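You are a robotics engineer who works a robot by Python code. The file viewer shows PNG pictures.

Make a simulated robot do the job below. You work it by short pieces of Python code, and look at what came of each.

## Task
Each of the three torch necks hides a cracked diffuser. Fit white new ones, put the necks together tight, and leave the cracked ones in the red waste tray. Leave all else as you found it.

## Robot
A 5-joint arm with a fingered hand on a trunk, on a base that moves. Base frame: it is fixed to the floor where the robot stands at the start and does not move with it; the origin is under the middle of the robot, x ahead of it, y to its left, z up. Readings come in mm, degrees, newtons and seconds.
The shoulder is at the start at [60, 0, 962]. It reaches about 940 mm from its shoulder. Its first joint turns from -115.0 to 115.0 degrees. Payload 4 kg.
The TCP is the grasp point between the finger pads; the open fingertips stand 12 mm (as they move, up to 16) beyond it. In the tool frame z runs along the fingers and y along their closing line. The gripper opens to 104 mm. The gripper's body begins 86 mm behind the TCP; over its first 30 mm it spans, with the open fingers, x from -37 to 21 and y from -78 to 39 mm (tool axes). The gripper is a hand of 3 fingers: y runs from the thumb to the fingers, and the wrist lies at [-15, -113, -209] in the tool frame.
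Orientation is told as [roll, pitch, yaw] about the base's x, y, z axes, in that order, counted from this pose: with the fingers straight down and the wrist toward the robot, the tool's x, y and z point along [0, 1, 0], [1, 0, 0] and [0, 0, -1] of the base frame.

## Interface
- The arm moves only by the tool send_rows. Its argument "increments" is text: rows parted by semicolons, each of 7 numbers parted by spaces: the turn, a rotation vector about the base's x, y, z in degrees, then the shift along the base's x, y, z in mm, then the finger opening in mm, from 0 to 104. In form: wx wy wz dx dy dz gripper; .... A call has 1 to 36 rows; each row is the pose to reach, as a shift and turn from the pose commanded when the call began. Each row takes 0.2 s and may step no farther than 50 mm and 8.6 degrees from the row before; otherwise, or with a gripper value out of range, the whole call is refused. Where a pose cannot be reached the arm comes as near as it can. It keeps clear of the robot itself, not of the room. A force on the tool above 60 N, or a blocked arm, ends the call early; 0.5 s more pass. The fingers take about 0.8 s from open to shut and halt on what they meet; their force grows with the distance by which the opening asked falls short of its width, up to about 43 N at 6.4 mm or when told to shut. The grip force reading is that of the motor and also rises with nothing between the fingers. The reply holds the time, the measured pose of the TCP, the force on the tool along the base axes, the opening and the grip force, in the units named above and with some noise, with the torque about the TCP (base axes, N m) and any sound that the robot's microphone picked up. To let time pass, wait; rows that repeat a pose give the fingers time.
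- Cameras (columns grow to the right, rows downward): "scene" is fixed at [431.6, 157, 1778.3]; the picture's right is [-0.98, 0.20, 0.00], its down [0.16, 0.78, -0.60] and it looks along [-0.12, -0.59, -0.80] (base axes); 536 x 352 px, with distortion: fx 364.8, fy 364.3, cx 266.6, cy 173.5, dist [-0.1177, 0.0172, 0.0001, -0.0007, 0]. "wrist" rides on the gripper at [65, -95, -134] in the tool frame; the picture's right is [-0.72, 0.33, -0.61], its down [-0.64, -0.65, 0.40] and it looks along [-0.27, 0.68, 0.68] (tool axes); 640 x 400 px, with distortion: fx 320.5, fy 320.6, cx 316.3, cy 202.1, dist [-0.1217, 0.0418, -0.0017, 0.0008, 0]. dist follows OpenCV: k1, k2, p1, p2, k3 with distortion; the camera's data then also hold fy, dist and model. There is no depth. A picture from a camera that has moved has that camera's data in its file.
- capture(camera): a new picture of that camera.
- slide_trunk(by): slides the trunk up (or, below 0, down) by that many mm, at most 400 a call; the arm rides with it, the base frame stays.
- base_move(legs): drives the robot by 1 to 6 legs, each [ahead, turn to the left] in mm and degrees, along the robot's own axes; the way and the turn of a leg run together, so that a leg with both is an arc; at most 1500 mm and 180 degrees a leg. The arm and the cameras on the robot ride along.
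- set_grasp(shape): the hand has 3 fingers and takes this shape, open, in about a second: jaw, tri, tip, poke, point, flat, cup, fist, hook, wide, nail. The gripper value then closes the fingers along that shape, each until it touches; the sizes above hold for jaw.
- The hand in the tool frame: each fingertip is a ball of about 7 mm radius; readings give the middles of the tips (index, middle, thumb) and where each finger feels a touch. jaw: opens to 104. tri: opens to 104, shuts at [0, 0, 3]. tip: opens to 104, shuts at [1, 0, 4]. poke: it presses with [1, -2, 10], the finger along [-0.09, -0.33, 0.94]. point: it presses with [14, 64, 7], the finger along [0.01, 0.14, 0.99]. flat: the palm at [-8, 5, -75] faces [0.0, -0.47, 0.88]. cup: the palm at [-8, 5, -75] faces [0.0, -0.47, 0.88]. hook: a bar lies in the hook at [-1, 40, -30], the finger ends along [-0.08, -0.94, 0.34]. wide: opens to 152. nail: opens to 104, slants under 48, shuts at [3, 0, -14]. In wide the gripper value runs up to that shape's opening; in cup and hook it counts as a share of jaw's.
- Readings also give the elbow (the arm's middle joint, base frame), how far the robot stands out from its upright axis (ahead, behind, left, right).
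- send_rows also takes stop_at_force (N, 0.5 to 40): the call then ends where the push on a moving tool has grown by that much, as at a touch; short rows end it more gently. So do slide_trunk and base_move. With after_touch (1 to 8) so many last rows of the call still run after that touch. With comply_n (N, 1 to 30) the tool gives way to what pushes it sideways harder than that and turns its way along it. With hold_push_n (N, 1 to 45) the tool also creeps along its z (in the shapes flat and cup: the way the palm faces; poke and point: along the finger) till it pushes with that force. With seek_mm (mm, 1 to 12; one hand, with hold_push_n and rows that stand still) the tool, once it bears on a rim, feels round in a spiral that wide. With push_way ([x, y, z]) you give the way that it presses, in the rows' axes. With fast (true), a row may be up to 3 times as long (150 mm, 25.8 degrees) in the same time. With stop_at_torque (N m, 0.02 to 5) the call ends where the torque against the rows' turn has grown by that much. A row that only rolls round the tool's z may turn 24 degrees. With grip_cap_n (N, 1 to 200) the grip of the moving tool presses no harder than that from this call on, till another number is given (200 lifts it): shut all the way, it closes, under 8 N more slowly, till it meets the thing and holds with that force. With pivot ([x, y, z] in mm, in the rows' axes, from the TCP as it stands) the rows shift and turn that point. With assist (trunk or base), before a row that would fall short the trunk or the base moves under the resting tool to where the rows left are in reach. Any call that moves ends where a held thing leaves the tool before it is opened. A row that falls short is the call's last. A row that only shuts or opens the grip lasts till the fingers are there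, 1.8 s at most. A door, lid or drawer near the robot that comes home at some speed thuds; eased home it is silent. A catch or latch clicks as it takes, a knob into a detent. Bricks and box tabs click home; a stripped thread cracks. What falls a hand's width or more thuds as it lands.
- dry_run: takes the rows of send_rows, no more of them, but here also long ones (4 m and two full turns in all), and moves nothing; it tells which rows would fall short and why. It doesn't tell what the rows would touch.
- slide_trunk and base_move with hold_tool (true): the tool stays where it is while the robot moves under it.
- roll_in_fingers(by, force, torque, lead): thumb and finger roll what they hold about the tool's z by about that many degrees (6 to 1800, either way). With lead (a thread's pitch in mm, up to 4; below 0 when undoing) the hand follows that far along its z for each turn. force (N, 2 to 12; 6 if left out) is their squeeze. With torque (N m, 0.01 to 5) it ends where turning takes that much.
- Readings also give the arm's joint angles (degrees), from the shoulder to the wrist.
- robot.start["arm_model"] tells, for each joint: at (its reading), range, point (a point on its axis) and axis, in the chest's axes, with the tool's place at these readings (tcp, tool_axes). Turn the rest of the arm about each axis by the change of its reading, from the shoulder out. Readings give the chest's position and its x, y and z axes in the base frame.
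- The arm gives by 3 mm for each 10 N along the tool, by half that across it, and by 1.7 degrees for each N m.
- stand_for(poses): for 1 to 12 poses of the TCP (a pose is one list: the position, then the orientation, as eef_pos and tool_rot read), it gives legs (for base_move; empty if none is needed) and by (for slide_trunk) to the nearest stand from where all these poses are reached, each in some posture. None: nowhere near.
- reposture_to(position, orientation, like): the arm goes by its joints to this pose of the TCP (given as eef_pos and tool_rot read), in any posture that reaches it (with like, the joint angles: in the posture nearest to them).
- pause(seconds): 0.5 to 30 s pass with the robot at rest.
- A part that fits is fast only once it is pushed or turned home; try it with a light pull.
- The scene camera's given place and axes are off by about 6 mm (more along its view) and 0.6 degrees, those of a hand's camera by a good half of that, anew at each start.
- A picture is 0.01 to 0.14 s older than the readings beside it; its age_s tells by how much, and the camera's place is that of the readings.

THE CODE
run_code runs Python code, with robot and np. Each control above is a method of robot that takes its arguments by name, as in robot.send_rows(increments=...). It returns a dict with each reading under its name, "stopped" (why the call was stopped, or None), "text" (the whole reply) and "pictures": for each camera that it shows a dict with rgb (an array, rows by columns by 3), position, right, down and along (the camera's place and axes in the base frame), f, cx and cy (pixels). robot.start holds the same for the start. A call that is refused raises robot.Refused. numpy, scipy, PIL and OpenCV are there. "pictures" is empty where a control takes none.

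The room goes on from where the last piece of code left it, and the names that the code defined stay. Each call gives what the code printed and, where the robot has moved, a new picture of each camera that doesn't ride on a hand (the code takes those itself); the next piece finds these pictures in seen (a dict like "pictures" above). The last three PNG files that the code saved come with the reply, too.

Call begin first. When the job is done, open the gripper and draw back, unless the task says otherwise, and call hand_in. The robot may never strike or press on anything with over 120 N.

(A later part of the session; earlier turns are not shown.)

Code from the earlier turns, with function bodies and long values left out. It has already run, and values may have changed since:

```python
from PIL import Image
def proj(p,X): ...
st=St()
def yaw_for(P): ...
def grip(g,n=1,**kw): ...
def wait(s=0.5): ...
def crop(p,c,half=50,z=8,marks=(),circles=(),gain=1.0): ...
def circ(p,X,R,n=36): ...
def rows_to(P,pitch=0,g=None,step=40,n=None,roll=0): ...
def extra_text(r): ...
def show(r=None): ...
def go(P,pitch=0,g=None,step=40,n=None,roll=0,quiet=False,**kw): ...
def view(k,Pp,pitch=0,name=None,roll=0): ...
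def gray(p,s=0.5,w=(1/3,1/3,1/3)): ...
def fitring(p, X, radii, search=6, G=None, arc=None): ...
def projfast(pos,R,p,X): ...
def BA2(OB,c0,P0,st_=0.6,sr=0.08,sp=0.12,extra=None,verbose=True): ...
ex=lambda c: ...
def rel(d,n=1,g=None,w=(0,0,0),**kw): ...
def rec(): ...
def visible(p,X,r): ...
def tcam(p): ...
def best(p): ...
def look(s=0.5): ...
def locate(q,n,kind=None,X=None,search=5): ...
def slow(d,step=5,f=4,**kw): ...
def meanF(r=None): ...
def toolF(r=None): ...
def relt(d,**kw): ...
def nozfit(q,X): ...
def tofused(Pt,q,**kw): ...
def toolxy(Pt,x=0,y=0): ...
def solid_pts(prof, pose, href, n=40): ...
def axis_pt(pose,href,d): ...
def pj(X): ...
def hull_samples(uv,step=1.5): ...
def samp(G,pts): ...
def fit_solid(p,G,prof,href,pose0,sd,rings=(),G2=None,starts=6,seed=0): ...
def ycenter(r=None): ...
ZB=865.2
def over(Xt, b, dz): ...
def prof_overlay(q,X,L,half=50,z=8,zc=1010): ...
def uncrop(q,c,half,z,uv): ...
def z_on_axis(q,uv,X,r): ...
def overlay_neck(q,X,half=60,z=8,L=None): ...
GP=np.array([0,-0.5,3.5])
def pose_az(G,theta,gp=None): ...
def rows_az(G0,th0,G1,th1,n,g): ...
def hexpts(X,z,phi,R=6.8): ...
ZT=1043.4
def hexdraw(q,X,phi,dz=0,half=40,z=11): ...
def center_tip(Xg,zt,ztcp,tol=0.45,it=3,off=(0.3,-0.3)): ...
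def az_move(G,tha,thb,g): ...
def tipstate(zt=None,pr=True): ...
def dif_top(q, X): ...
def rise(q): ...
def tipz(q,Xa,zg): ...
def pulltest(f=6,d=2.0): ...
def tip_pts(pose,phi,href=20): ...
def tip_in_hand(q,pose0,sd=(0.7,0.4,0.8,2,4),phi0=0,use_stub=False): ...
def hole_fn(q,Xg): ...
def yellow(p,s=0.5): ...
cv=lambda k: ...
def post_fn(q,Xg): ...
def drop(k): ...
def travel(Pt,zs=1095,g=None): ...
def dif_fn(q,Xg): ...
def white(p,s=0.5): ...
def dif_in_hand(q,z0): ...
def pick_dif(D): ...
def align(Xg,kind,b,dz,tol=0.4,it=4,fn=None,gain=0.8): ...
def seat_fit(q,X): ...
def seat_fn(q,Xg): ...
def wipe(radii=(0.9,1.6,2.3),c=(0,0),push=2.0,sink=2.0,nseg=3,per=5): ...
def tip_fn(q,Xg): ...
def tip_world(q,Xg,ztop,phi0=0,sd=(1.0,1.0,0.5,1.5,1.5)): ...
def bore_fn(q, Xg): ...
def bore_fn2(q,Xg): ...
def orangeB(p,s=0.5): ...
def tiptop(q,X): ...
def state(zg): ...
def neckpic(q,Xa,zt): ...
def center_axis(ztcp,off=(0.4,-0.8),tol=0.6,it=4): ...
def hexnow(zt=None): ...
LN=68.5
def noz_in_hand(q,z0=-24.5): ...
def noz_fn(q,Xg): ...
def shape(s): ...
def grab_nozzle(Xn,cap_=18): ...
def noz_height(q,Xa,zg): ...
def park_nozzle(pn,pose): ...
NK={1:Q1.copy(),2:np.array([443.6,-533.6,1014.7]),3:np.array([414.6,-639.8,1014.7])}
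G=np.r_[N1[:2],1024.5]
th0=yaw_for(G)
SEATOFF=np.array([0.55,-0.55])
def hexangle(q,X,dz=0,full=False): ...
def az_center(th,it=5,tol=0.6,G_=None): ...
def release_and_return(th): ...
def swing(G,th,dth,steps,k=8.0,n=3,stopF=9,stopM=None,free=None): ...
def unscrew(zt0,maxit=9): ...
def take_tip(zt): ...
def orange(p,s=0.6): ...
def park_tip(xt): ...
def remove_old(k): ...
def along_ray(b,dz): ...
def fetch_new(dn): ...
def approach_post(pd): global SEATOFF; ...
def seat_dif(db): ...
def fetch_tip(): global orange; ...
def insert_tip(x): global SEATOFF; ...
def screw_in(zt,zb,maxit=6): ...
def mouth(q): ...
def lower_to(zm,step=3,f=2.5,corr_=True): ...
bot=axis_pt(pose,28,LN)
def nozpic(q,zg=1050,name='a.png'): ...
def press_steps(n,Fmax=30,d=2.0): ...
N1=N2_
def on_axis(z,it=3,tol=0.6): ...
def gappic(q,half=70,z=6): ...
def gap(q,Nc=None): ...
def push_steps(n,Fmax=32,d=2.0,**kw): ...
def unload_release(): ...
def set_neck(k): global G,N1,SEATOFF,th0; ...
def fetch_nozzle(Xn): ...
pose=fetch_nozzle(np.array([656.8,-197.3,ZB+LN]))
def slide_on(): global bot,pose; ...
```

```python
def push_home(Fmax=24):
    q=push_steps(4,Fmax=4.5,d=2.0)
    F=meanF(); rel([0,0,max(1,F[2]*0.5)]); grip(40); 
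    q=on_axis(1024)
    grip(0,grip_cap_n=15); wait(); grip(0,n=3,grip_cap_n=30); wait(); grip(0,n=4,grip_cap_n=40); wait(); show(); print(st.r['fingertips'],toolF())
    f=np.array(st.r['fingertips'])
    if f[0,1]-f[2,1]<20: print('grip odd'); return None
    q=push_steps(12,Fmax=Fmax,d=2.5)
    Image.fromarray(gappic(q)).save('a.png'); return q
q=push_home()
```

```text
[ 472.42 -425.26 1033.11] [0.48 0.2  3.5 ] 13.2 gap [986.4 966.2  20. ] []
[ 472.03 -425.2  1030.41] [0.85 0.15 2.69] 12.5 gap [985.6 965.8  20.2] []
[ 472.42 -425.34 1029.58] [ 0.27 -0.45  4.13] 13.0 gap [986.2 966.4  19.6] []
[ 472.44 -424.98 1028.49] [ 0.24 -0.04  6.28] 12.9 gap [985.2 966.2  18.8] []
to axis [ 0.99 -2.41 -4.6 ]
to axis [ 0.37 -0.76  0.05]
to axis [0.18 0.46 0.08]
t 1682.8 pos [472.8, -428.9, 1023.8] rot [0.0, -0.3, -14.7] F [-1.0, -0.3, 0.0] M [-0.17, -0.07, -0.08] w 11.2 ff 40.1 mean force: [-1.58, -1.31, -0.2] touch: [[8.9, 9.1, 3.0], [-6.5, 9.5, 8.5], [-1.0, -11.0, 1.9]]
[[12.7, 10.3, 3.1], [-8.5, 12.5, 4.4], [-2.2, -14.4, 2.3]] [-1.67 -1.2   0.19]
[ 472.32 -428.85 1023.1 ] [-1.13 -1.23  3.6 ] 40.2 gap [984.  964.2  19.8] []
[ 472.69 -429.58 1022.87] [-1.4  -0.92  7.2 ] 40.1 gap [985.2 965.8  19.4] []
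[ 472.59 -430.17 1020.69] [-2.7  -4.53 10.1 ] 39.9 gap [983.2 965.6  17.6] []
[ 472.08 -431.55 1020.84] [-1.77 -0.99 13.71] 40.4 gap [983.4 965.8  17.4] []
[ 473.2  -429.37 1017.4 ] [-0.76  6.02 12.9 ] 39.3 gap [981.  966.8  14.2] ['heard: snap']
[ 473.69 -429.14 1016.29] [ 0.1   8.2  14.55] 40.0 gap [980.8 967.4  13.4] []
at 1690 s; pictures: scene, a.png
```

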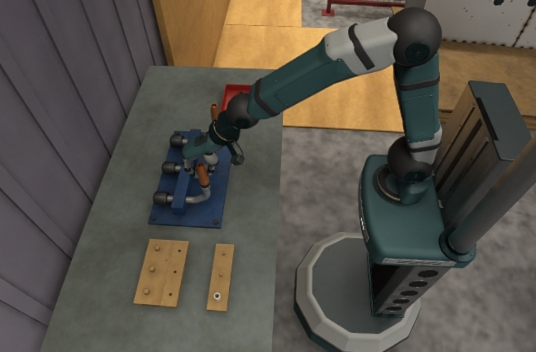

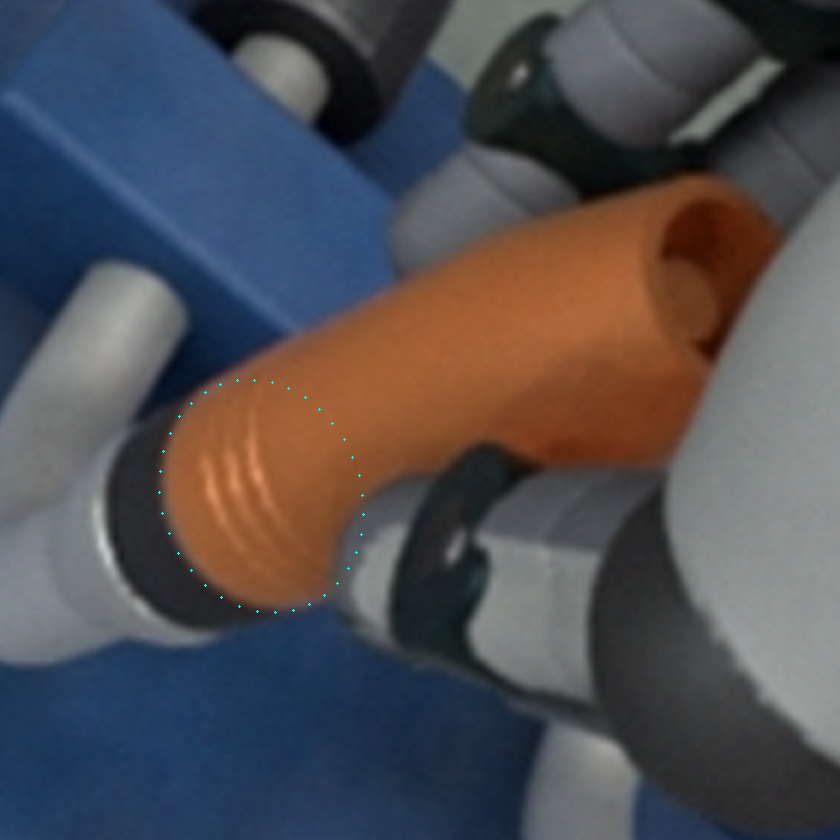

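```python
rel([0,1.3,0]); wait(); show()
q=push_steps(3,Fmax=20,d=2.0)
q=unload_release()
```

```text
t 1691.0 pos [472.9, -429.1, 1015.1] rot [-0.1, -0.8, -14.8] F [1.0, 5.3, 13.5] M [-0.11, -0.06, -0.09] w 12.8 ff 39.9 mean force: [1.28, 5.19, 13.92] touch: [[6.1, 10.8, 3.6], [-7.2, 7.9, 7.5], [-2.1, -12.7, 1.9]]
[ 472.15 -429.83 1015.95] [-1.47 -0.83 16.61] 40.4 gap [980.  966.8  13.4] []
[ 471.12 -430.78 1014.48] [-2.93 -9.39 17.39] 40.3 gap [978.2 965.2  13. ] []
[471.9, -430.1, 1014.6] [-2.26 -7.36  8.18]
[471.4, -432.6, 1015.1] [ 0.05 -7.39  2.06]
t 1697.8 pos [472.0, -428.9, 1014.4] rot [-0.1, -0.4, -15.0] F [0.2, 0.0, -0.2] M [-0.05, 0.0, 0.01] w 45.3 ff 0.0 mean force: [-2.48, -3.76, 0.67]
t 1701.1 pos [471.0, -429.3, 1073.6] rot [0.0, -0.5, -14.9] F [0.5, -0.1, -0.5] M [-0.01, -0.03, 0.0] w 45.2 ff 0.0 mean force: [0.39, -0.05, -0.06]
nozzle top z 1048.03 lat 0.7695304324438387 score 6.0
gap [980.4 968.4  12.2]
at 1701 s; pictures: scene, a.png
```

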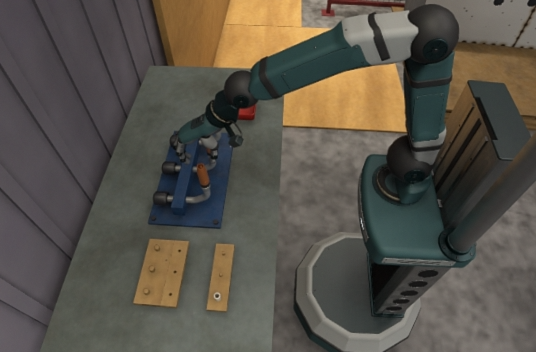

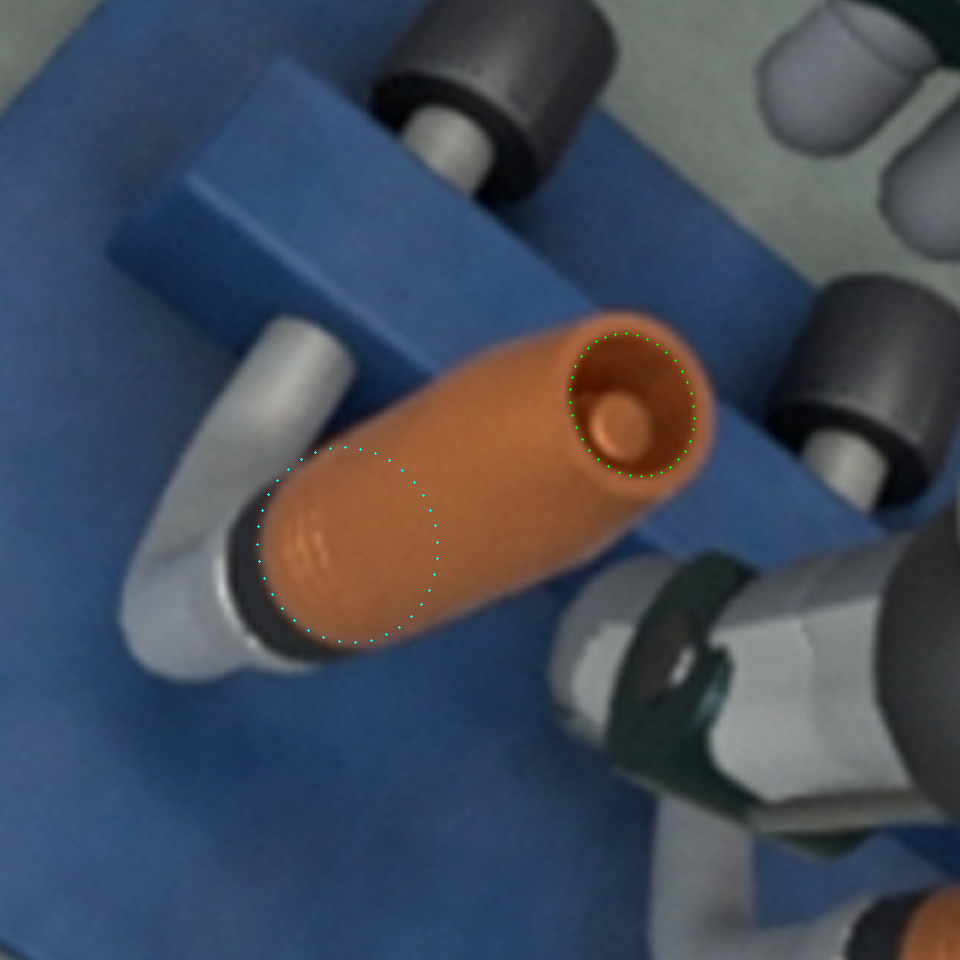

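```python
set_neck(3)
travel(np.r_[N1[:2],1075],zs=1095,g=44)
q=on_axis(1070,it=1); X=nozpic(q,1048.4,'b.png'); print(gap(q)); q=on_axis(1024)
grip(0,grip_cap_n=15); wait(); grip(0,n=3,grip_cap_n=30); wait(); grip(0,n=3,grip_cap_n=32); wait(); show(); print(st.r['fingertips'],toolF())
Fmin=0
for i in range(14):
    F=meanF(); lat=np.clip(F[:2]/6,-0.8,0.8)*(np.hypot(*F[:2])>1.5)
    r=rel([lat[0],lat[1],2.0],n=2); q=look(); g_=gap(q); Fmin=min(Fmin,meanF()[2])
    print(q['T'],meanF(),st.r['finger_force'],'gap',g_,[t for t in extra_text(r)+extra_text(st.r) if not t.startswith(('touch','mean'))])
    if g_[2]>18 or (Fmin<-8 and meanF()[2]>-5) or meanF()[2]<-30 or np.hypot(*meanF()[:2])>9 or r['stopped']: break
Image.fromarray(gappic(q)).save('a.png')
```

```text
t 1704.4 pos [414.5, -641.1, 1075.5] rot [-0.1, 0.3, -38.2] F [0.1, -0.2, -0.5] M [-0.02, 0.01, -0.02] w 45.2 ff 0.1
to axis [ 1.7   0.91 -5.46]
to axis [ 0.14  0.2  -0.41]
nozzle top z 1047.8 lat -0.8965016896486409 score 4.9
[979.2 965.2  13.8]
to axis [  0.14   0.2  -46.41]
to axis [-0.32 -2.12 -0.06]
to axis [ 0.19  0.38 -0.47]
t 1715.0 pos [413.5, -640.7, 1023.6] rot [-0.1, -0.2, -38.1] F [-3.4, 1.1, 0.2] M [-0.09, 0.02, -0.02] w 12.5 ff 32.2 mean force: [-2.79, 1.6, 0.31] touch: [[7.8, 11.3, 4.1], [-5.5, 10.0, 8.1], [0.4, -10.8, 3.4]]
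[[9.9, 12.9, 4.4], [-9.3, 12.8, 3.4], [1.0, -14.9, 2.6]] [-0.46 -3.18 -0.32]
[ 412.85 -641.11 1023.9 ] [-2.37  1.03 -4.52] 31.7 gap [979.6 965.6  14. ] []
[ 412.92 -642.19 1026.25] [-1.27 -2.45 -7.39] 32.2 gap [981.2 966.4  15. ] []
[ 412.75 -641.6  1025.82] [ -1.38  -0.6  -11.04] 31.8 gap [980.2 964.6  15.4] []
[ 413.92 -641.12 1027.09] [ -2.06  -1.77 -12.78] 31.9 gap [980.8 964.8  16. ] []
[ 413.16 -641.52 1034.57] [-1.33 -2.11 -2.88] 31.9 gap [986.6 966.   20.6] []
at 1721 s; pictures: scene, b.png, a.png
```

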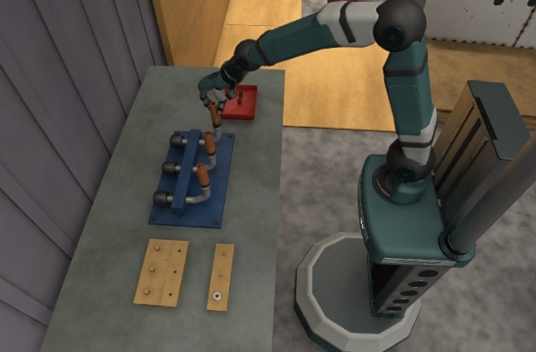

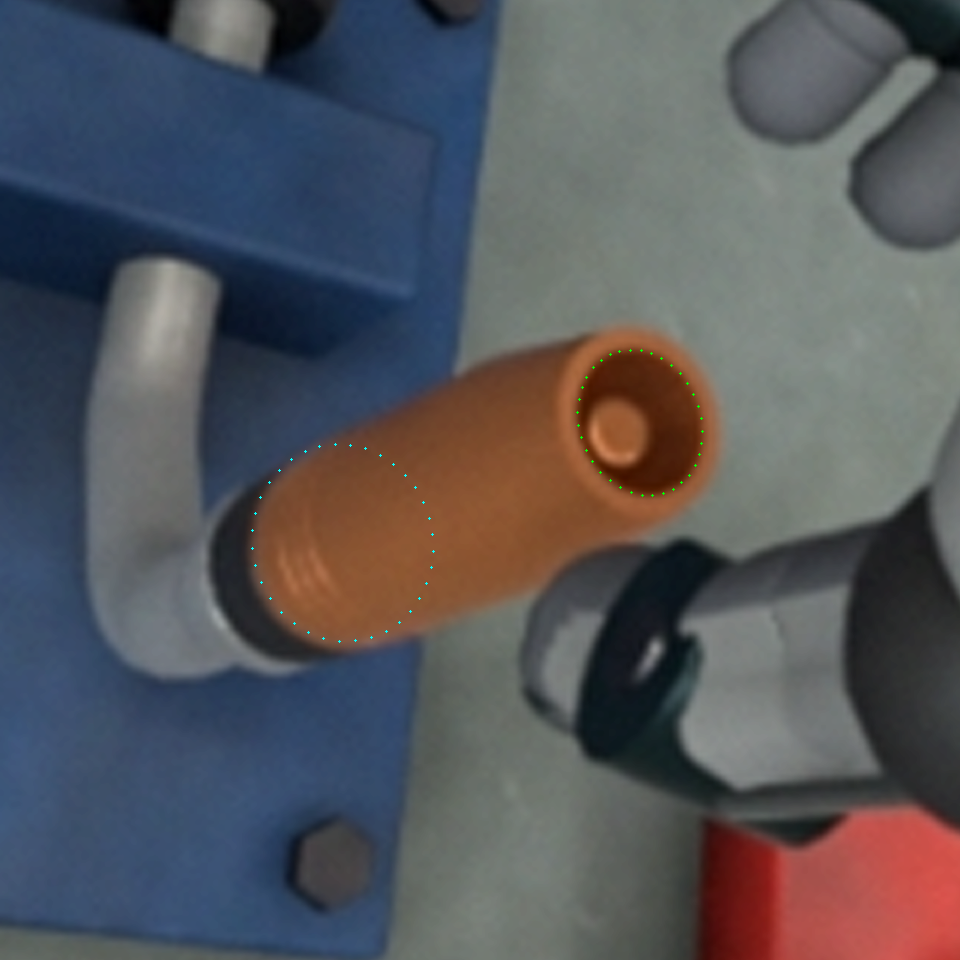

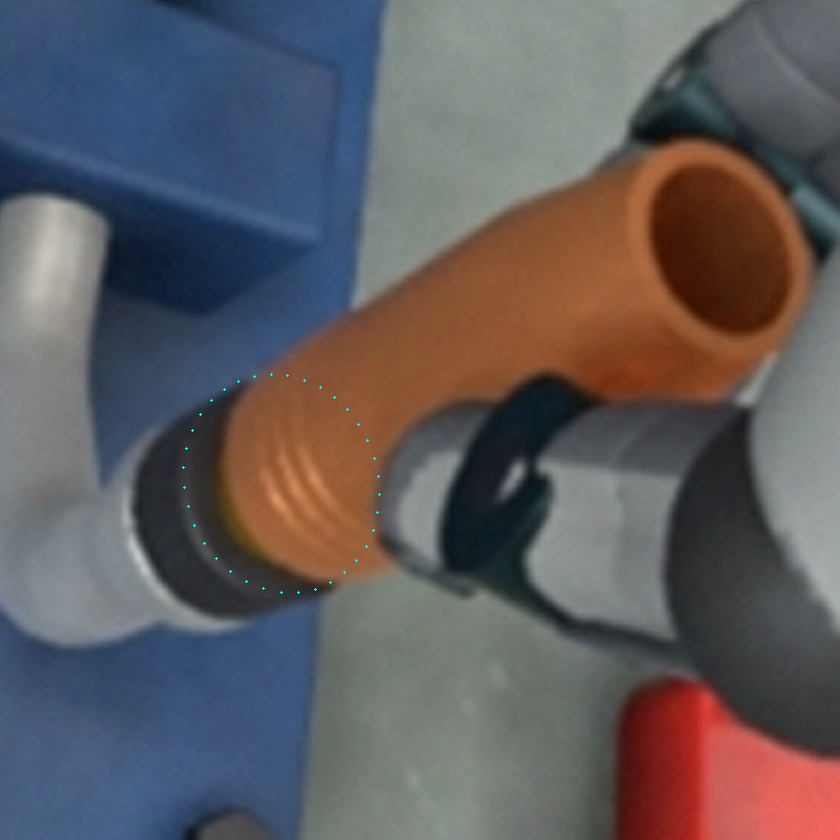

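```python
grip(44); show(); q=on_axis(1032.5); g_=gap(q); print(g_)
ztop=1048.4+g_[2]-13.4; z0=q['T'][2]-ztop
grip(0,grip_cap_n=13); wait(); show(); print(st.r['fingertips'],toolF(),z0)
r=slow([0,0,12],step=1.5,f=6); wait(); show()
if not r['stopped']:
    r=slow([0,0,72],step=4,f=4); q=look(); show()
    pose,im=noz_in_hand(q,z0); Image.fromarray(im).save('a.png')
    Image.fromarray(crop(q,proj(q,np.r_[N1[:2],1020]),half=60,z=7,gain=1.6)).save('b.png')
```

```text
t 1722.5 pos [413.2, -639.7, 1033.4] rot [-0.1, -0.3, -38.1] F [0.4, 0.5, -0.9] M [0.01, -0.02, 0.01] w 43.4 ff 0.1 mean force: [-0.03, -0.67, -0.19]
to axis [ 3.05  0.09 -0.39]
to axis [-1.01  1.13 -1.92]
to axis [-0.72  0.35 -0.74]
to axis [ 0.75 -0.94 -0.18]
[985.  964.8  20.2]
t 1728.5 pos [414.5, -639.6, 1031.6] rot [0.0, -0.3, -38.1] F [-0.5, 0.6, -0.1] M [0.04, 0.04, 0.02] w 14.1 ff 11.1 mean force: [-0.43, 0.28, 0.24] touch: [[5.6, 9.6, 3.8], [-4.8, 9.7, 4.2], [-0.5, -11.8, 3.6]] heard: pop
[[8.8, 12.4, 3.5], [-7.5, 14.2, 3.9], [0.2, -16.6, 2.8]] [-0.04 -0.51 -0.24] -22.51474455867333
t 1730.9 pos [414.8, -639.8, 1044.2] rot [0.0, -0.3, -38.1] F [0.1, 0.9, -1.3] M [0.02, 0.0, 0.0] w 15.4 ff 12.7 mean force: [0.19, -0.09, -1.01] touch: [[6.9, 10.5, 4.2], [-5.3, 10.9, 4.8], [0.0, -12.1, 3.2]]
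t 1735.4 pos [414.3, -641.3, 1116.5] rot [0.0, -0.3, -38.1] F [-0.6, 0.9, -0.5] M [0.03, 0.02, 0.03] w 14.5 ff 13.1 mean force: [0.3, 0.01, -1.36] touch: [[6.1, 9.7, 3.8], [-5.7, 11.2, 5.7], [-0.4, -12.2, 2.9]]
tips centre [-0.66 -0.18 15.74] pose [ 0.11 -0.17  3.5  -0.64 -2.51] score -684 top [  1.33  -0.48 -24.47] bottom [-1.67  0.28 43.96]
at 1735 s; pictures: scene, a.png, b.png
```

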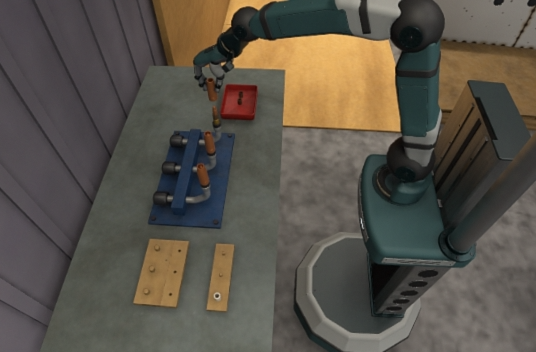

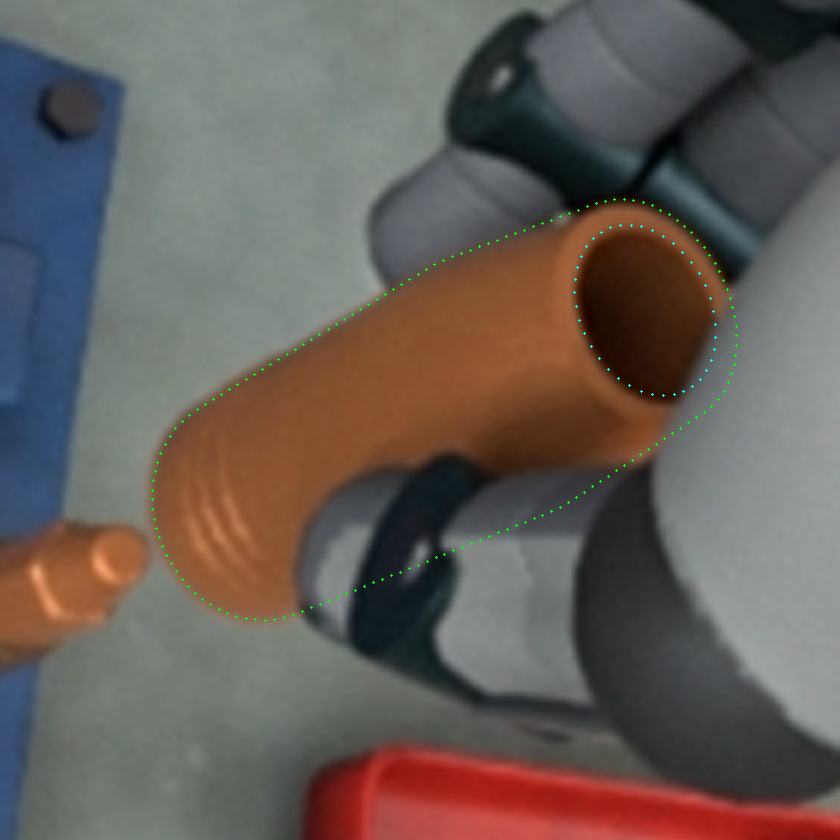

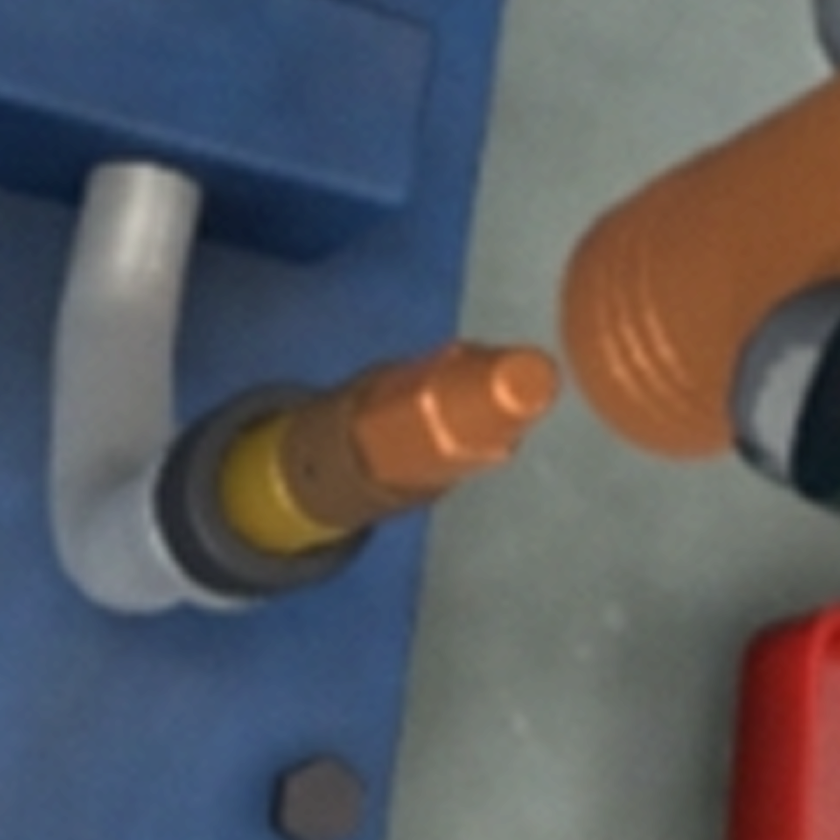

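```python
ok=park_nozzle('p3',pose); print(ok)
```

```text
t 1741.6 pos [658.4, -195.6, 941.0] rot [0.1, -0.3, 8.2] F [0.8, -0.7, -0.9] M [-0.03, 0.02, 0.05] w 13.7 ff 13.0 touch: [[6.3, 10.6, 4.1], [-5.6, 11.9, 4.7], [0.4, -10.7, 2.4]]
tips centre [-1.06  0.33 16.27] pose [ 0.2   0.33  3.22  0.13 -1.57] score -575 top [  0.97   0.4  -24.77] bottom [-0.91  0.24 43.7 ]
peg - mouth [ -0.37  -1.05 -31.09]
t 1744.0 pos [658.0, -198.1, 916.7] rot [0.1, -0.3, 8.2] F [0.1, 0.1, -1.2] M [0.0, 0.03, 0.0] w 13.6 ff 13.3 touch: [[5.8, 10.2, 4.4], [-6.4, 11.5, 5.3], [-0.8, -10.6, 3.2]]
t 1747.0 pos [657.5, -197.6, 909.0] rot [0.1, -0.3, 8.2] F [0.9, -1.6, -1.6] M [0.0, -0.03, 0.02] w 14.4 ff 13.0 touch: [[5.9, 9.7, 3.4], [-5.4, 10.3, 5.0], [1.9, -12.4, 3.2]] stopped in row 13: the force on the tool changed by as much as was asked; the commanded pose now lies on the row's line, as far along as the tool got
t 1747.5 pos [657.5, -197.5, 909.1] rot [0.1, -0.3, 8.2] F [0.6, -1.2, -1.9] M [-0.01, -0.04, 0.0] w 14.4 ff 12.9 mean force: [0.71, -0.59, -1.13] touch: [[6.7, 9.7, 4.0], [-5.3, 11.1, 4.5], [1.1, -12.6, 3.0]]
bottom [ 0.79  0.49 -0.05]
stands at [-0.22 -0.02 68.5 ] 3.521309896453333
True
at 1752 s; pictures: scene, b.png
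```

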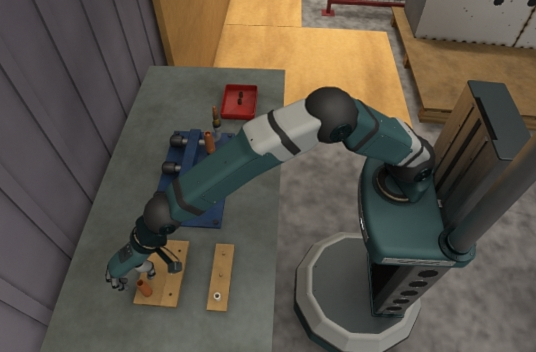

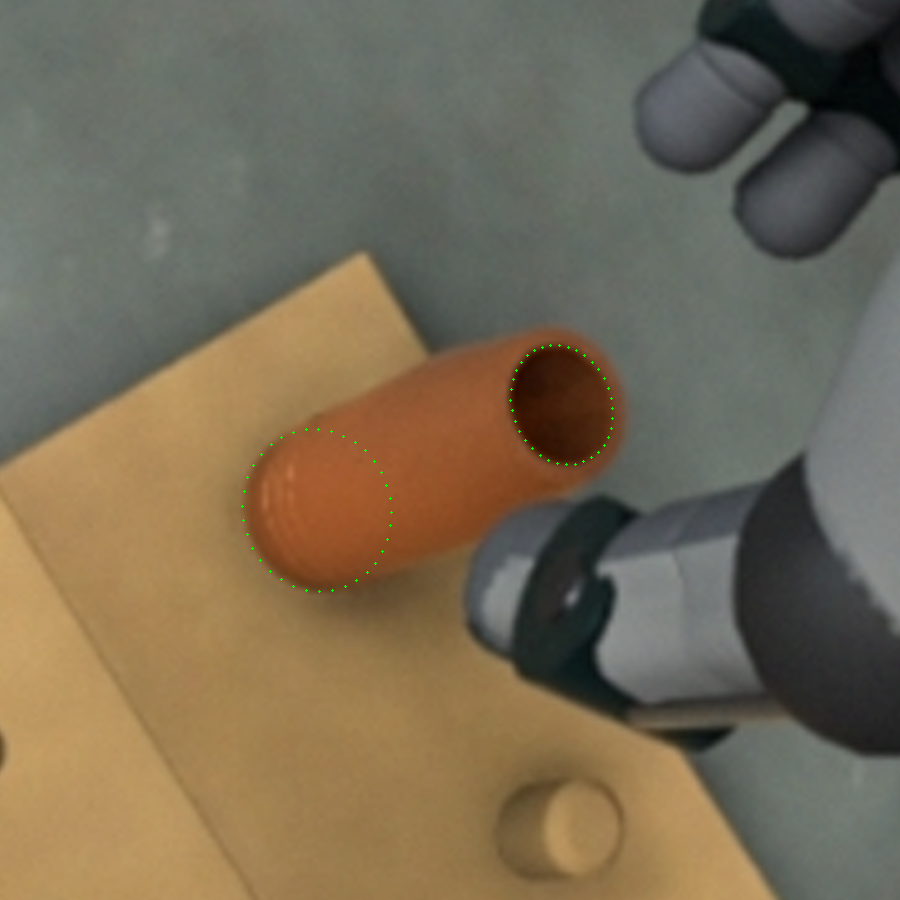

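```python
for da in (-41,-20,0,20,41):
    T_,R_,b_=pose_az(G,th0+da); cpos=T_+R_@np.array([65,-95,-134.]); print(da,round(b_),cpos,'to nozzle 2 top',round(np.linalg.norm(cpos-np.r_[NK[2][:2],1048])))
p0=st.r['eef_pos']; go([p0[0],p0[1],1100],step=30,quiet=True)
shape('tip'); grip(28)
travel(np.r_[N1[:2],1062],zs=1100,g=28)
q,Xa,zt=state(1044.2)
Tq,Rq,bq=pose_az(G,th0); q=look(); tofused(Tq+np.r_[(Xa-N1)[:2]*0.5,0],q,step=5,stop_at_force=3); show()
q,Xa,zt=state(1044.2)
q,Xc,phi=hexnow()
Image.fromarray(hexdraw(q,Xc,phi)).save('a.png')
```

```text
-41 37 [ 367.03 -552.67 1173.52] to nozzle 2 top 148
-20 15 [ 388.68 -544.68 1173.97] to nozzle 2 top 138
0 0 [ 380.52 -530.29 1162.  ] to nozzle 2 top 130
20 -14 [ 355.19 -517.91 1141.44] to nozzle 2 top 130
41 -35 [ 313.73 -512.17 1099.32] to nozzle 2 top 141
t 1760.8 pos [415.3, -640.3, 1059.8] rot [-0.1, 0.2, -38.0] F [0.4, -0.2, -0.3] M [-0.01, 0.0, -0.02] w 30.5 ff 0.0
axis [ 414.22 -639.61] in tool [-0.46 -0.67] tip z 1043.61 lat -0.32 scores 2.8 3.7 TCP z 1060.5
t 1763.7 pos [414.1, -642.1, 1029.9] rot [-0.1, -0.1, -38.1] F [0.4, -0.9, 0.1] M [-0.01, 0.0, -0.04] w 30.5 ff 0.1
axis [ 413.5  -638.73] in tool [ 1.79 -0.96] tip z 1043.32 lat -0.01 scores 2.8 3.8 TCP z 1027.8
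phi 46.0 alpha 24.2 9 in tool [  2.07  -0.09 -15.84]
at 1765 s; pictures: scene, a.png
```

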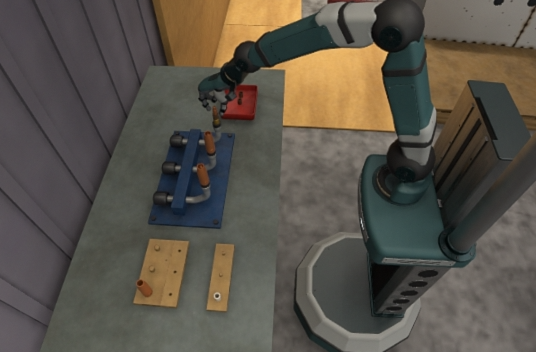

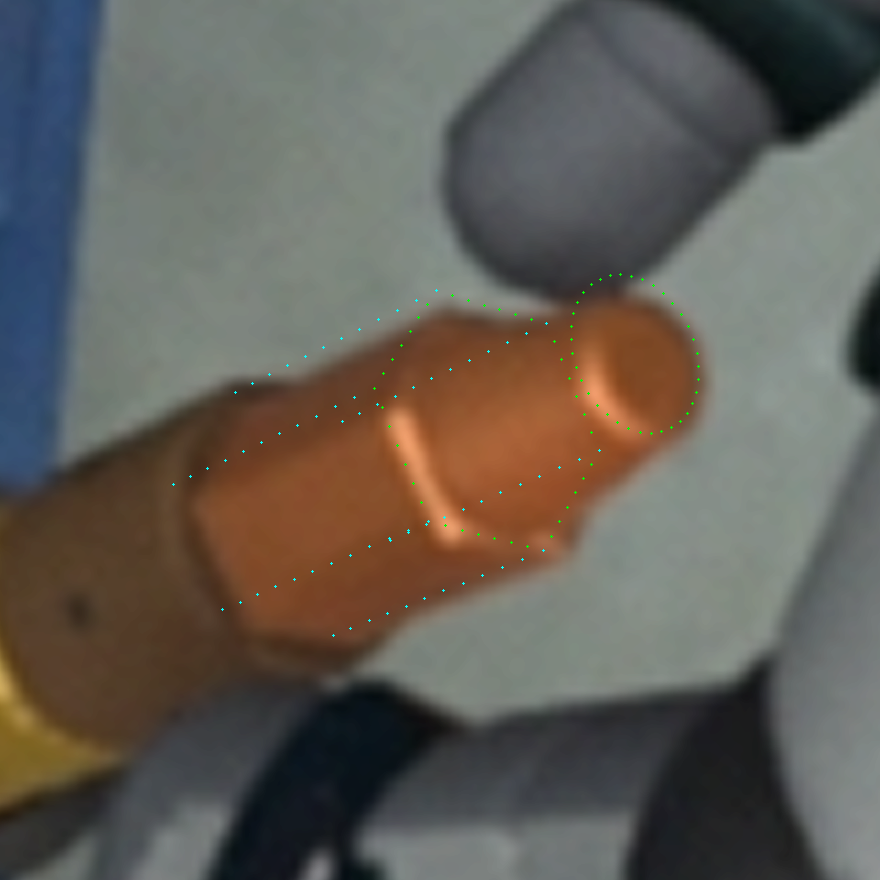

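```python
th=az_move(G,th0,th0-41,28)
q,err=az_center(th); print('err',err)
X,s=tiptop(q,np.r_[G[:2],ZT+0.3]); gp=q['T']+q['R']@GP
Image.fromarray(crop(q,proj(q,np.r_[G[:2],1028]),half=45,z=10,gain=1.6,circles=[(circ(q,X,3.8),(0,255,0)),(circ(q,np.r_[gp[:2],ZT+0.3],3.8),(255,255,0))])).save('a.png')
```

```text
by pose [ 0.39  0.94 -0.2 ] by picture [-0.59  1.1 ] 3.7 used [-0.24  0.88] [36.8, -0.4, -79.0]
by pose [0.51 0.11 0.72] by picture [0.08 1.37] 3.7 used [0.46 0.58] [36.7, -0.4, -79.2]
by pose [ 0.5  -0.37  0.38] by picture [-0.34  0.64] 3.7 used [ 0.14 -0.09] [36.7, -0.3, -79.1]
err 0.16524220356647049
at 1770 s; pictures: scene, a.png
```

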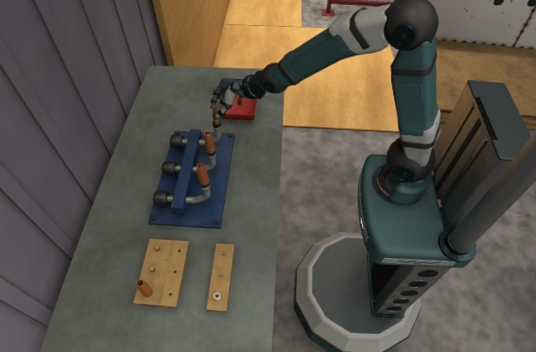

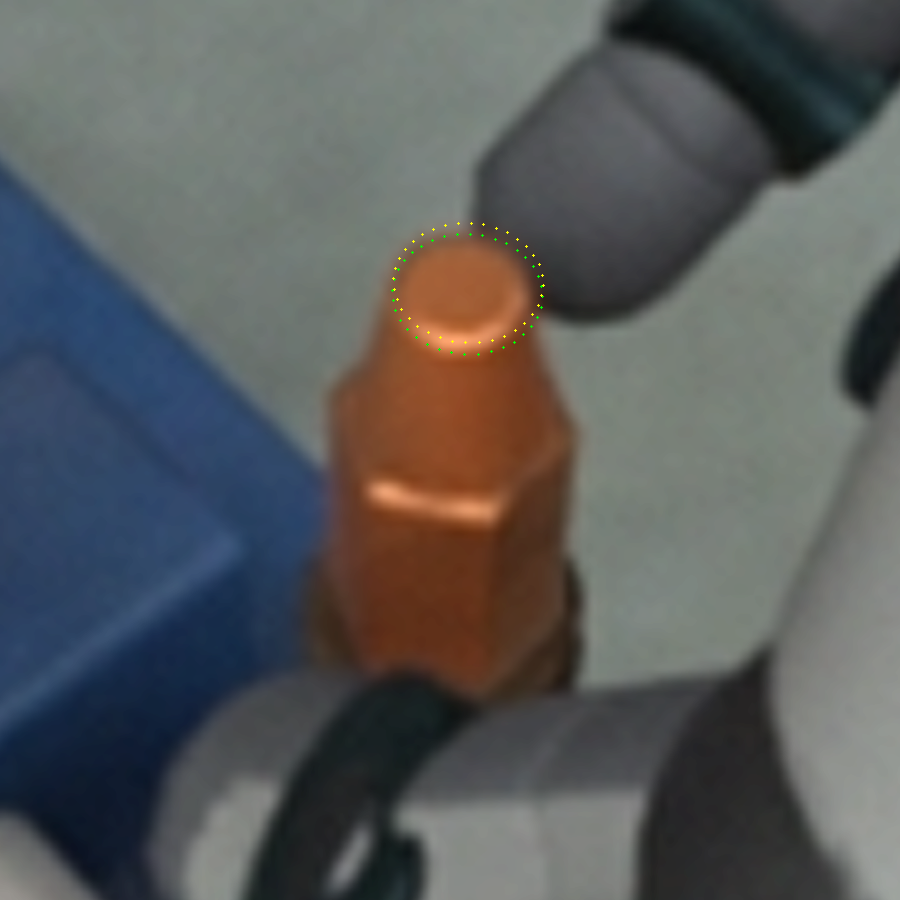

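```python
grip(0,grip_cap_n=35); wait(); show(); print(st.r['fingertips'],toolF())
f=np.array(st.r['fingertips'])
if f[0,1]-f[2,1]>17 and abs(f[2,0])<4 and np.linalg.norm(meanF())<6:
    th,log=swing(G,th,5,16,free=0.04)
```

```text
t 1772.3 pos [412.7, -640.2, 1028.0] rot [36.7, -0.3, -79.0] F [0.4, 2.8, 0.0] M [-0.02, -0.01, -0.05] w 6.6 ff 34.5 mean force: [-0.01, 1.3, -0.05] touch: [[0.9, 5.6, 2.8], -, [0.1, -5.5, 3.6]]
[[0.7, 9.8, 2.4], [-9.3, -3.1, -56.8], [0.2, -11.0, 2.2]] [ 0.17 -1.28  0.18]
-36 e [-0.08 -0.01] F [ 0.24  0.61 -0.6 ] Mz -0.033 35.3 [0.7 9.8 2.4] [  0.2 -11.    2.2] gap 20.8 []
-31 e [0.24 0.07] F [-0.49  0.69 -0.73] Mz -0.037 34.9 [0.7 9.8 2.4] [  0.8 -10.4   2.3] gap 20.2 []
-26 e [0.74 0.28] F [-2.49 -1.49 -0.47] Mz -0.087 35.1 [0.7 9.8 2.4] [  2.4 -10.6   2.3] gap 20.4 []
-21 e [1.27 0.61] F [-3.11 -0.91 -0.61] Mz -0.097 35.0 [0.7 9.8 2.4] [  1.7 -11.5   2.3] gap 21.3 []
-16 e [1.43 0.84] F [-2.66 -1.75 -0.3 ] Mz -0.17 35.0 [0.7 9.8 2.4] [  3.  -11.2   2.7] gap 21.0 []
-11 e [1.15 0.82] F [-3.14 -1.44  0.14] Mz -0.147 34.9 [0.7 9.8 2.4] [  0.1 -10.7   2. ] gap 20.5 []
-6 e [0.37 0.31] F [-3.8  -5.5   5.97] Mz -0.02 34.9 [  7.8 -21.7 -11.6] [-3.6 14.6 -9.4] gap -36.3 []
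grip is giving
at 1786 s; pictures: scene
```

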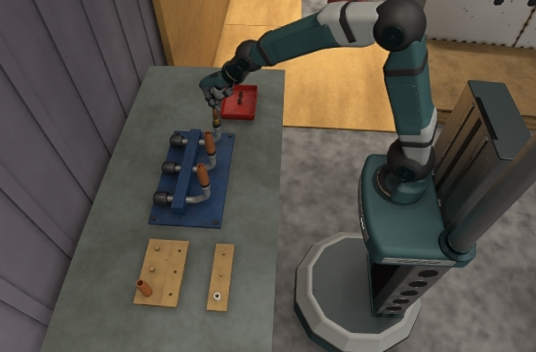

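```python
q=look(); show(); print(st.r['fingertips'])
a=crop(q,proj(q,np.r_[G[:2],1028]),half=70,z=6,gain=1.6)
r=slow([-0.5,-0.7,6],step=1.5,f=12); wait(); show(); print(st.r['fingertips'])
q=look()
Image.fromarray(np.hstack([a,crop(q,proj(q,np.r_[G[:2],1028]),half=70,z=6,gain=1.6)])).save('a.png')
```

```text
t 1788.4 pos [415.8, -641.6, 1033.0] rot [4.3, -0.4, -44.2] F [-4.2, -6.1, 5.5] M [0.05, -0.01, -0.02] w 8.4 ff 34.7 mean force: [-3.48, -5.48, 5.87] touch: [-, -, [-0.9, 0.4, -13.2]]
[[7.8, -21.7, -11.6], [-9.1, 0.7, -57.1], [-2.6, 16.3, -9.6]]
t 1789.7 pos [417.4, -642.9, 1035.5] rot [4.3, -0.6, -44.3] F [5.3, -3.6, 7.2] M [0.0, 0.08, 0.01] w 0.2 ff 0.0 mean force: [2.43, -1.95, 3.23] touch: [[1.8, -6.4, -7.4], -, [-0.8, -1.6, -9.5]]
[[5.2, -15.7, -4.1], [-9.6, -3.0, -52.9], [-2.9, 12.3, -5.8]]
at 1790 s; pictures: scene, a.png
```

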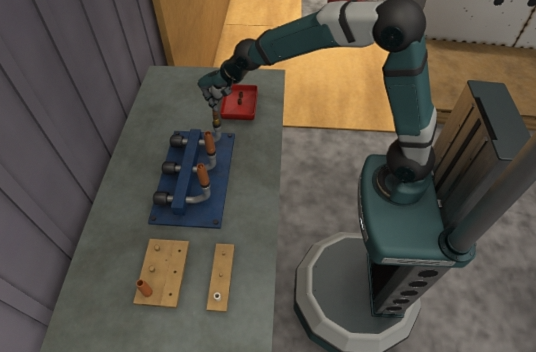

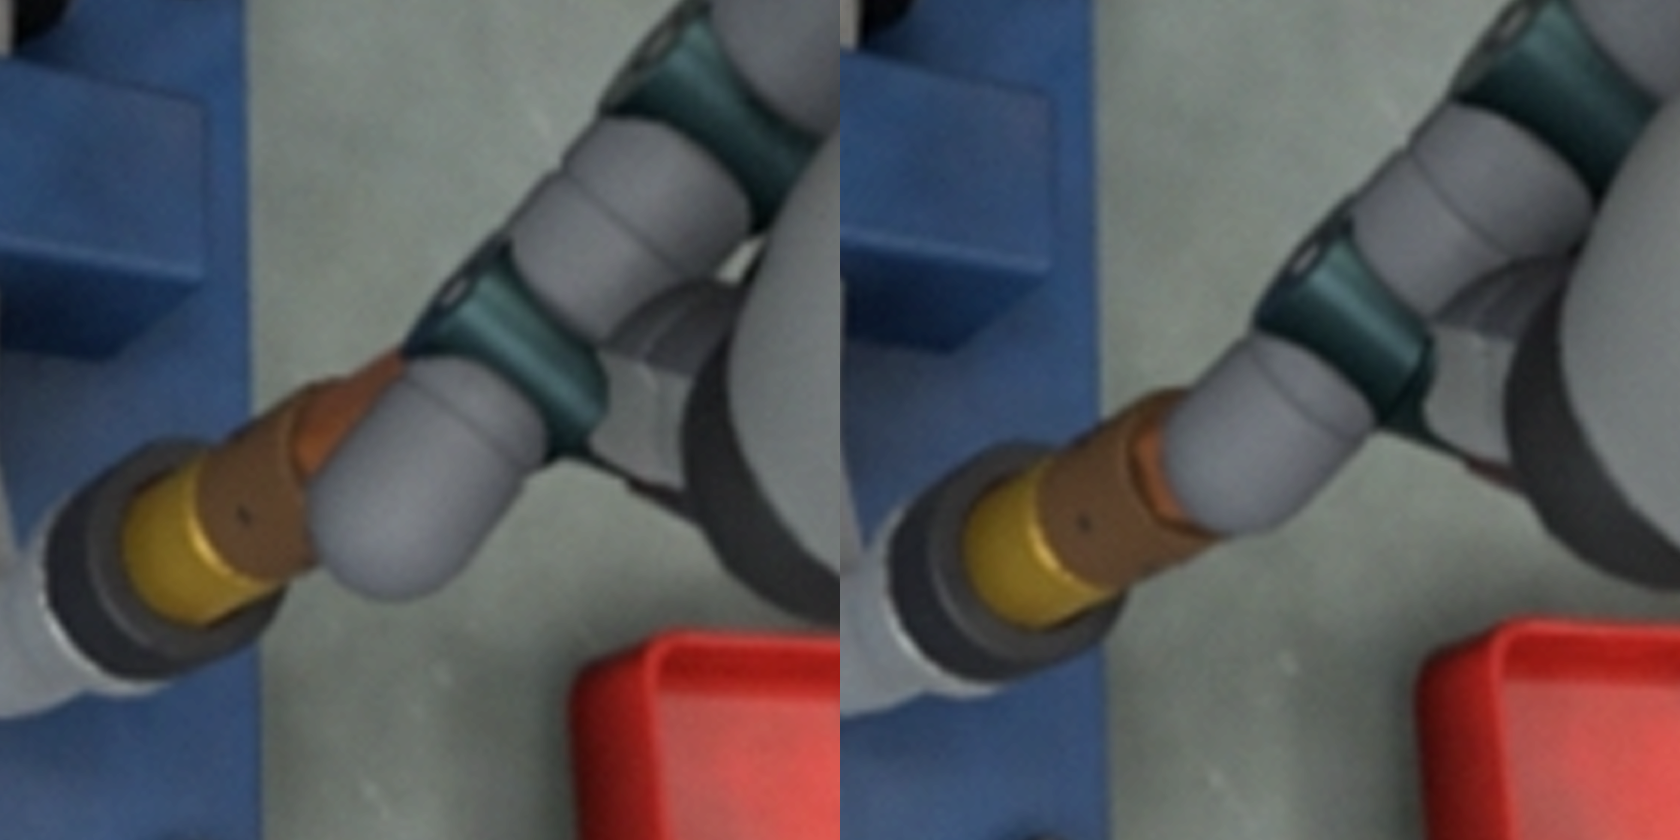

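```python
for i in range(6):
    r=rel([0,0,4 if i<3 else 6],n=2); wait(); show(); print(st.r['fingertips'])
    if np.linalg.norm(meanF())>14 or r['stopped']: break
q=look()
Image.fromarray(crop(q,proj(q,np.r_[G[:2],1028]),half=70,z=6,gain=1.6)).save('a.png')
```

```text
t 1791.6 pos [415.7, -642.0, 1037.1] rot [4.3, -0.3, -44.2] F [-0.9, -2.0, 0.8] M [0.03, -0.02, 0.01] w 0.2 ff 35.5 mean force: [1.24, -3.6, 2.04]
[[5.8, -22.3, -8.3], [-9.3, -0.4, -54.1], [-3.7, 11.7, -5.9]]
t 1793.0 pos [416.9, -640.9, 1039.9] rot [4.3, -0.5, -44.3] F [0.5, -0.8, 0.4] M [-0.01, 0.0, 0.0] w 0.2 ff 35.1 mean force: [0.2, 0.54, -0.2]
[[5.7, -19.9, -7.5], [-8.4, 1.7, -54.5], [-2.1, 16.3, -8.0]]
t 1794.4 pos [415.6, -640.5, 1044.0] rot [4.3, -0.5, -44.3] F [-0.1, 0.1, -0.2] M [-0.02, 0.01, 0.0] w 0.2 ff 35.2 mean force: [0.11, -0.18, 0.13]
[[7.4, -23.1, -9.4], [-8.4, 1.7, -54.5], [-2.3, 16.4, -7.8]]
t 1795.6 pos [415.3, -640.3, 1050.8] rot [4.3, -0.5, -44.3] F [-0.2, -0.1, 0.1] M [0.0, -0.02, -0.01] w 1.3 ff 35.2 mean force: [0.28, 0.19, -0.08]
[[7.4, -24.2, -10.9], [-9.9, 3.3, -54.0], [-1.9, 17.3, -8.2]]
t 1796.9 pos [415.5, -640.8, 1057.2] rot [4.3, -0.5, -44.3] F [0.6, -0.8, 0.1] M [-0.01, 0.01, -0.02] w 1.3 ff 35.2 mean force: [0.04, 0.28, 0.33]
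[[7.4, -24.2, -10.9], [-9.9, 3.3, -54.0], [-1.9, 17.3, -8.2]]
t 1798.1 pos [414.7, -640.7, 1062.1] rot [4.3, -0.5, -44.3] F [0.2, -0.8, -0.6] M [0.0, 0.01, 0.02] w 1.3 ff 34.9 mean force: [-0.52, 0.19, -0.13]
[[7.4, -24.2, -10.9], [-9.9, 3.3, -54.0], [-1.9, 17.3, -8.2]]
at 1799 s; pictures: scene, a.png
```

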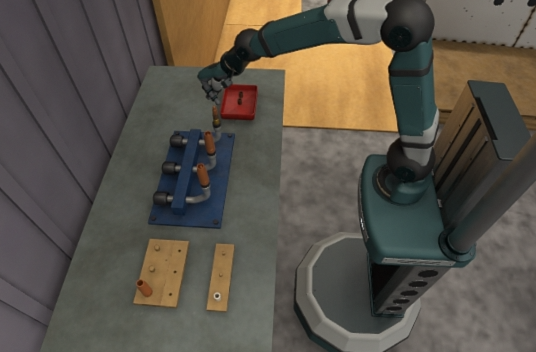

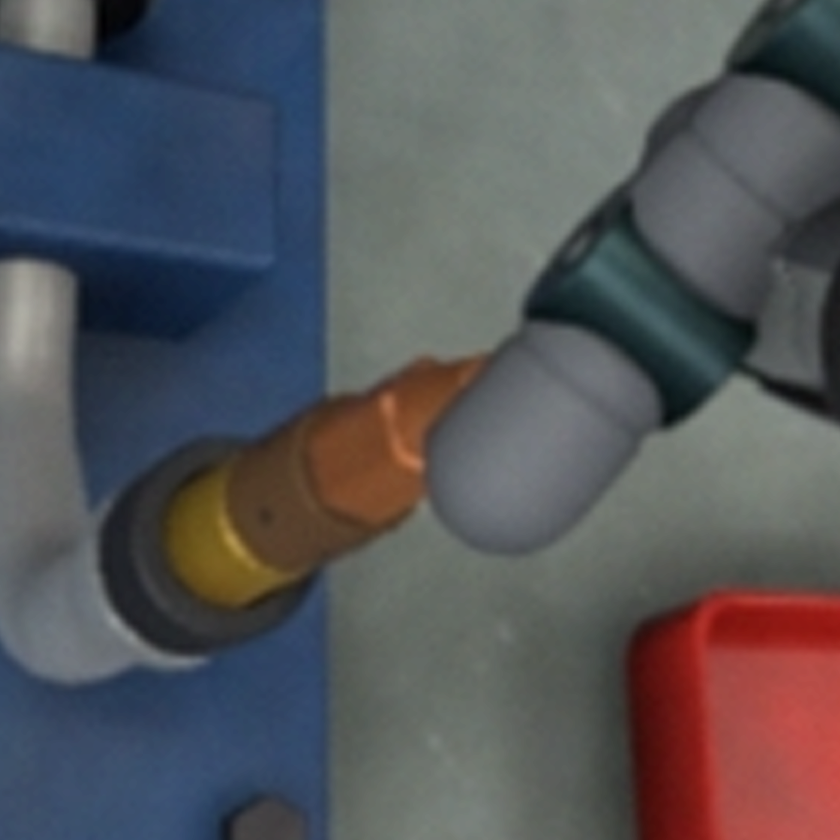

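```python
rel([0,0,10],n=2); grip(28); show(); print(st.r['fingertips'])
q=look(); tofused(np.r_[N1[:2],1068],q,n=3,stop_at_force=4); st.roll=0; st.pitch=0; show()
q=look(); tofused(np.r_[Tq[:2],1050],q,step=6,stop_at_force=3)
ests=[]
q,Xa,zt=state(1044); ests.append(Xa)
tofused(Tq,q,step=6,stop_at_force=3)
q,Xa,zt=state(1044); ests.append(Xa)
q,Xc,phi=hexnow(); print(Xc,ests)
Image.fromarray(hexdraw(q,Xc,phi)).save('a.png')
```

```text
t 1800.4 pos [414.8, -641.8, 1072.0] rot [4.3, -0.5, -44.3] F [-0.4, 0.0, -1.2] M [0.01, -0.01, 0.01] w 25.2 ff 0.0 mean force: [0.09, 0.1, 0.09]
[[-0.2, 21.5, 4.0], [-9.0, -3.5, -46.6], [-0.8, -21.1, 3.2]]
t 1802.1 pos [414.8, -640.2, 1068.2] rot [0.0, -0.1, -38.1] F [0.3, -0.2, 1.0] M [0.02, -0.03, -0.05] w 25.4 ff 0.1
axis [ 414.6  -640.07] in tool [-2.95  0.38] tip z 1043.86 lat -0.32 scores 2.8 3.7 TCP z 1049.6
axis [ 414.19 -639.72] in tool [ 1.66 -1.11] tip z 1043.49 lat -0.06 scores 2.9 3.8 TCP z 1027.2
phi 32.0 alpha 10.2 9 in tool [  1.78  -0.12 -16.37]
[ 415.07 -640.13 1043.6 ] [array([ 414.6 , -640.07, 1014.7 ]), array([ 414.19, -639.72, 1014.7 ])]
at 1807 s; pictures: scene, a.png
```

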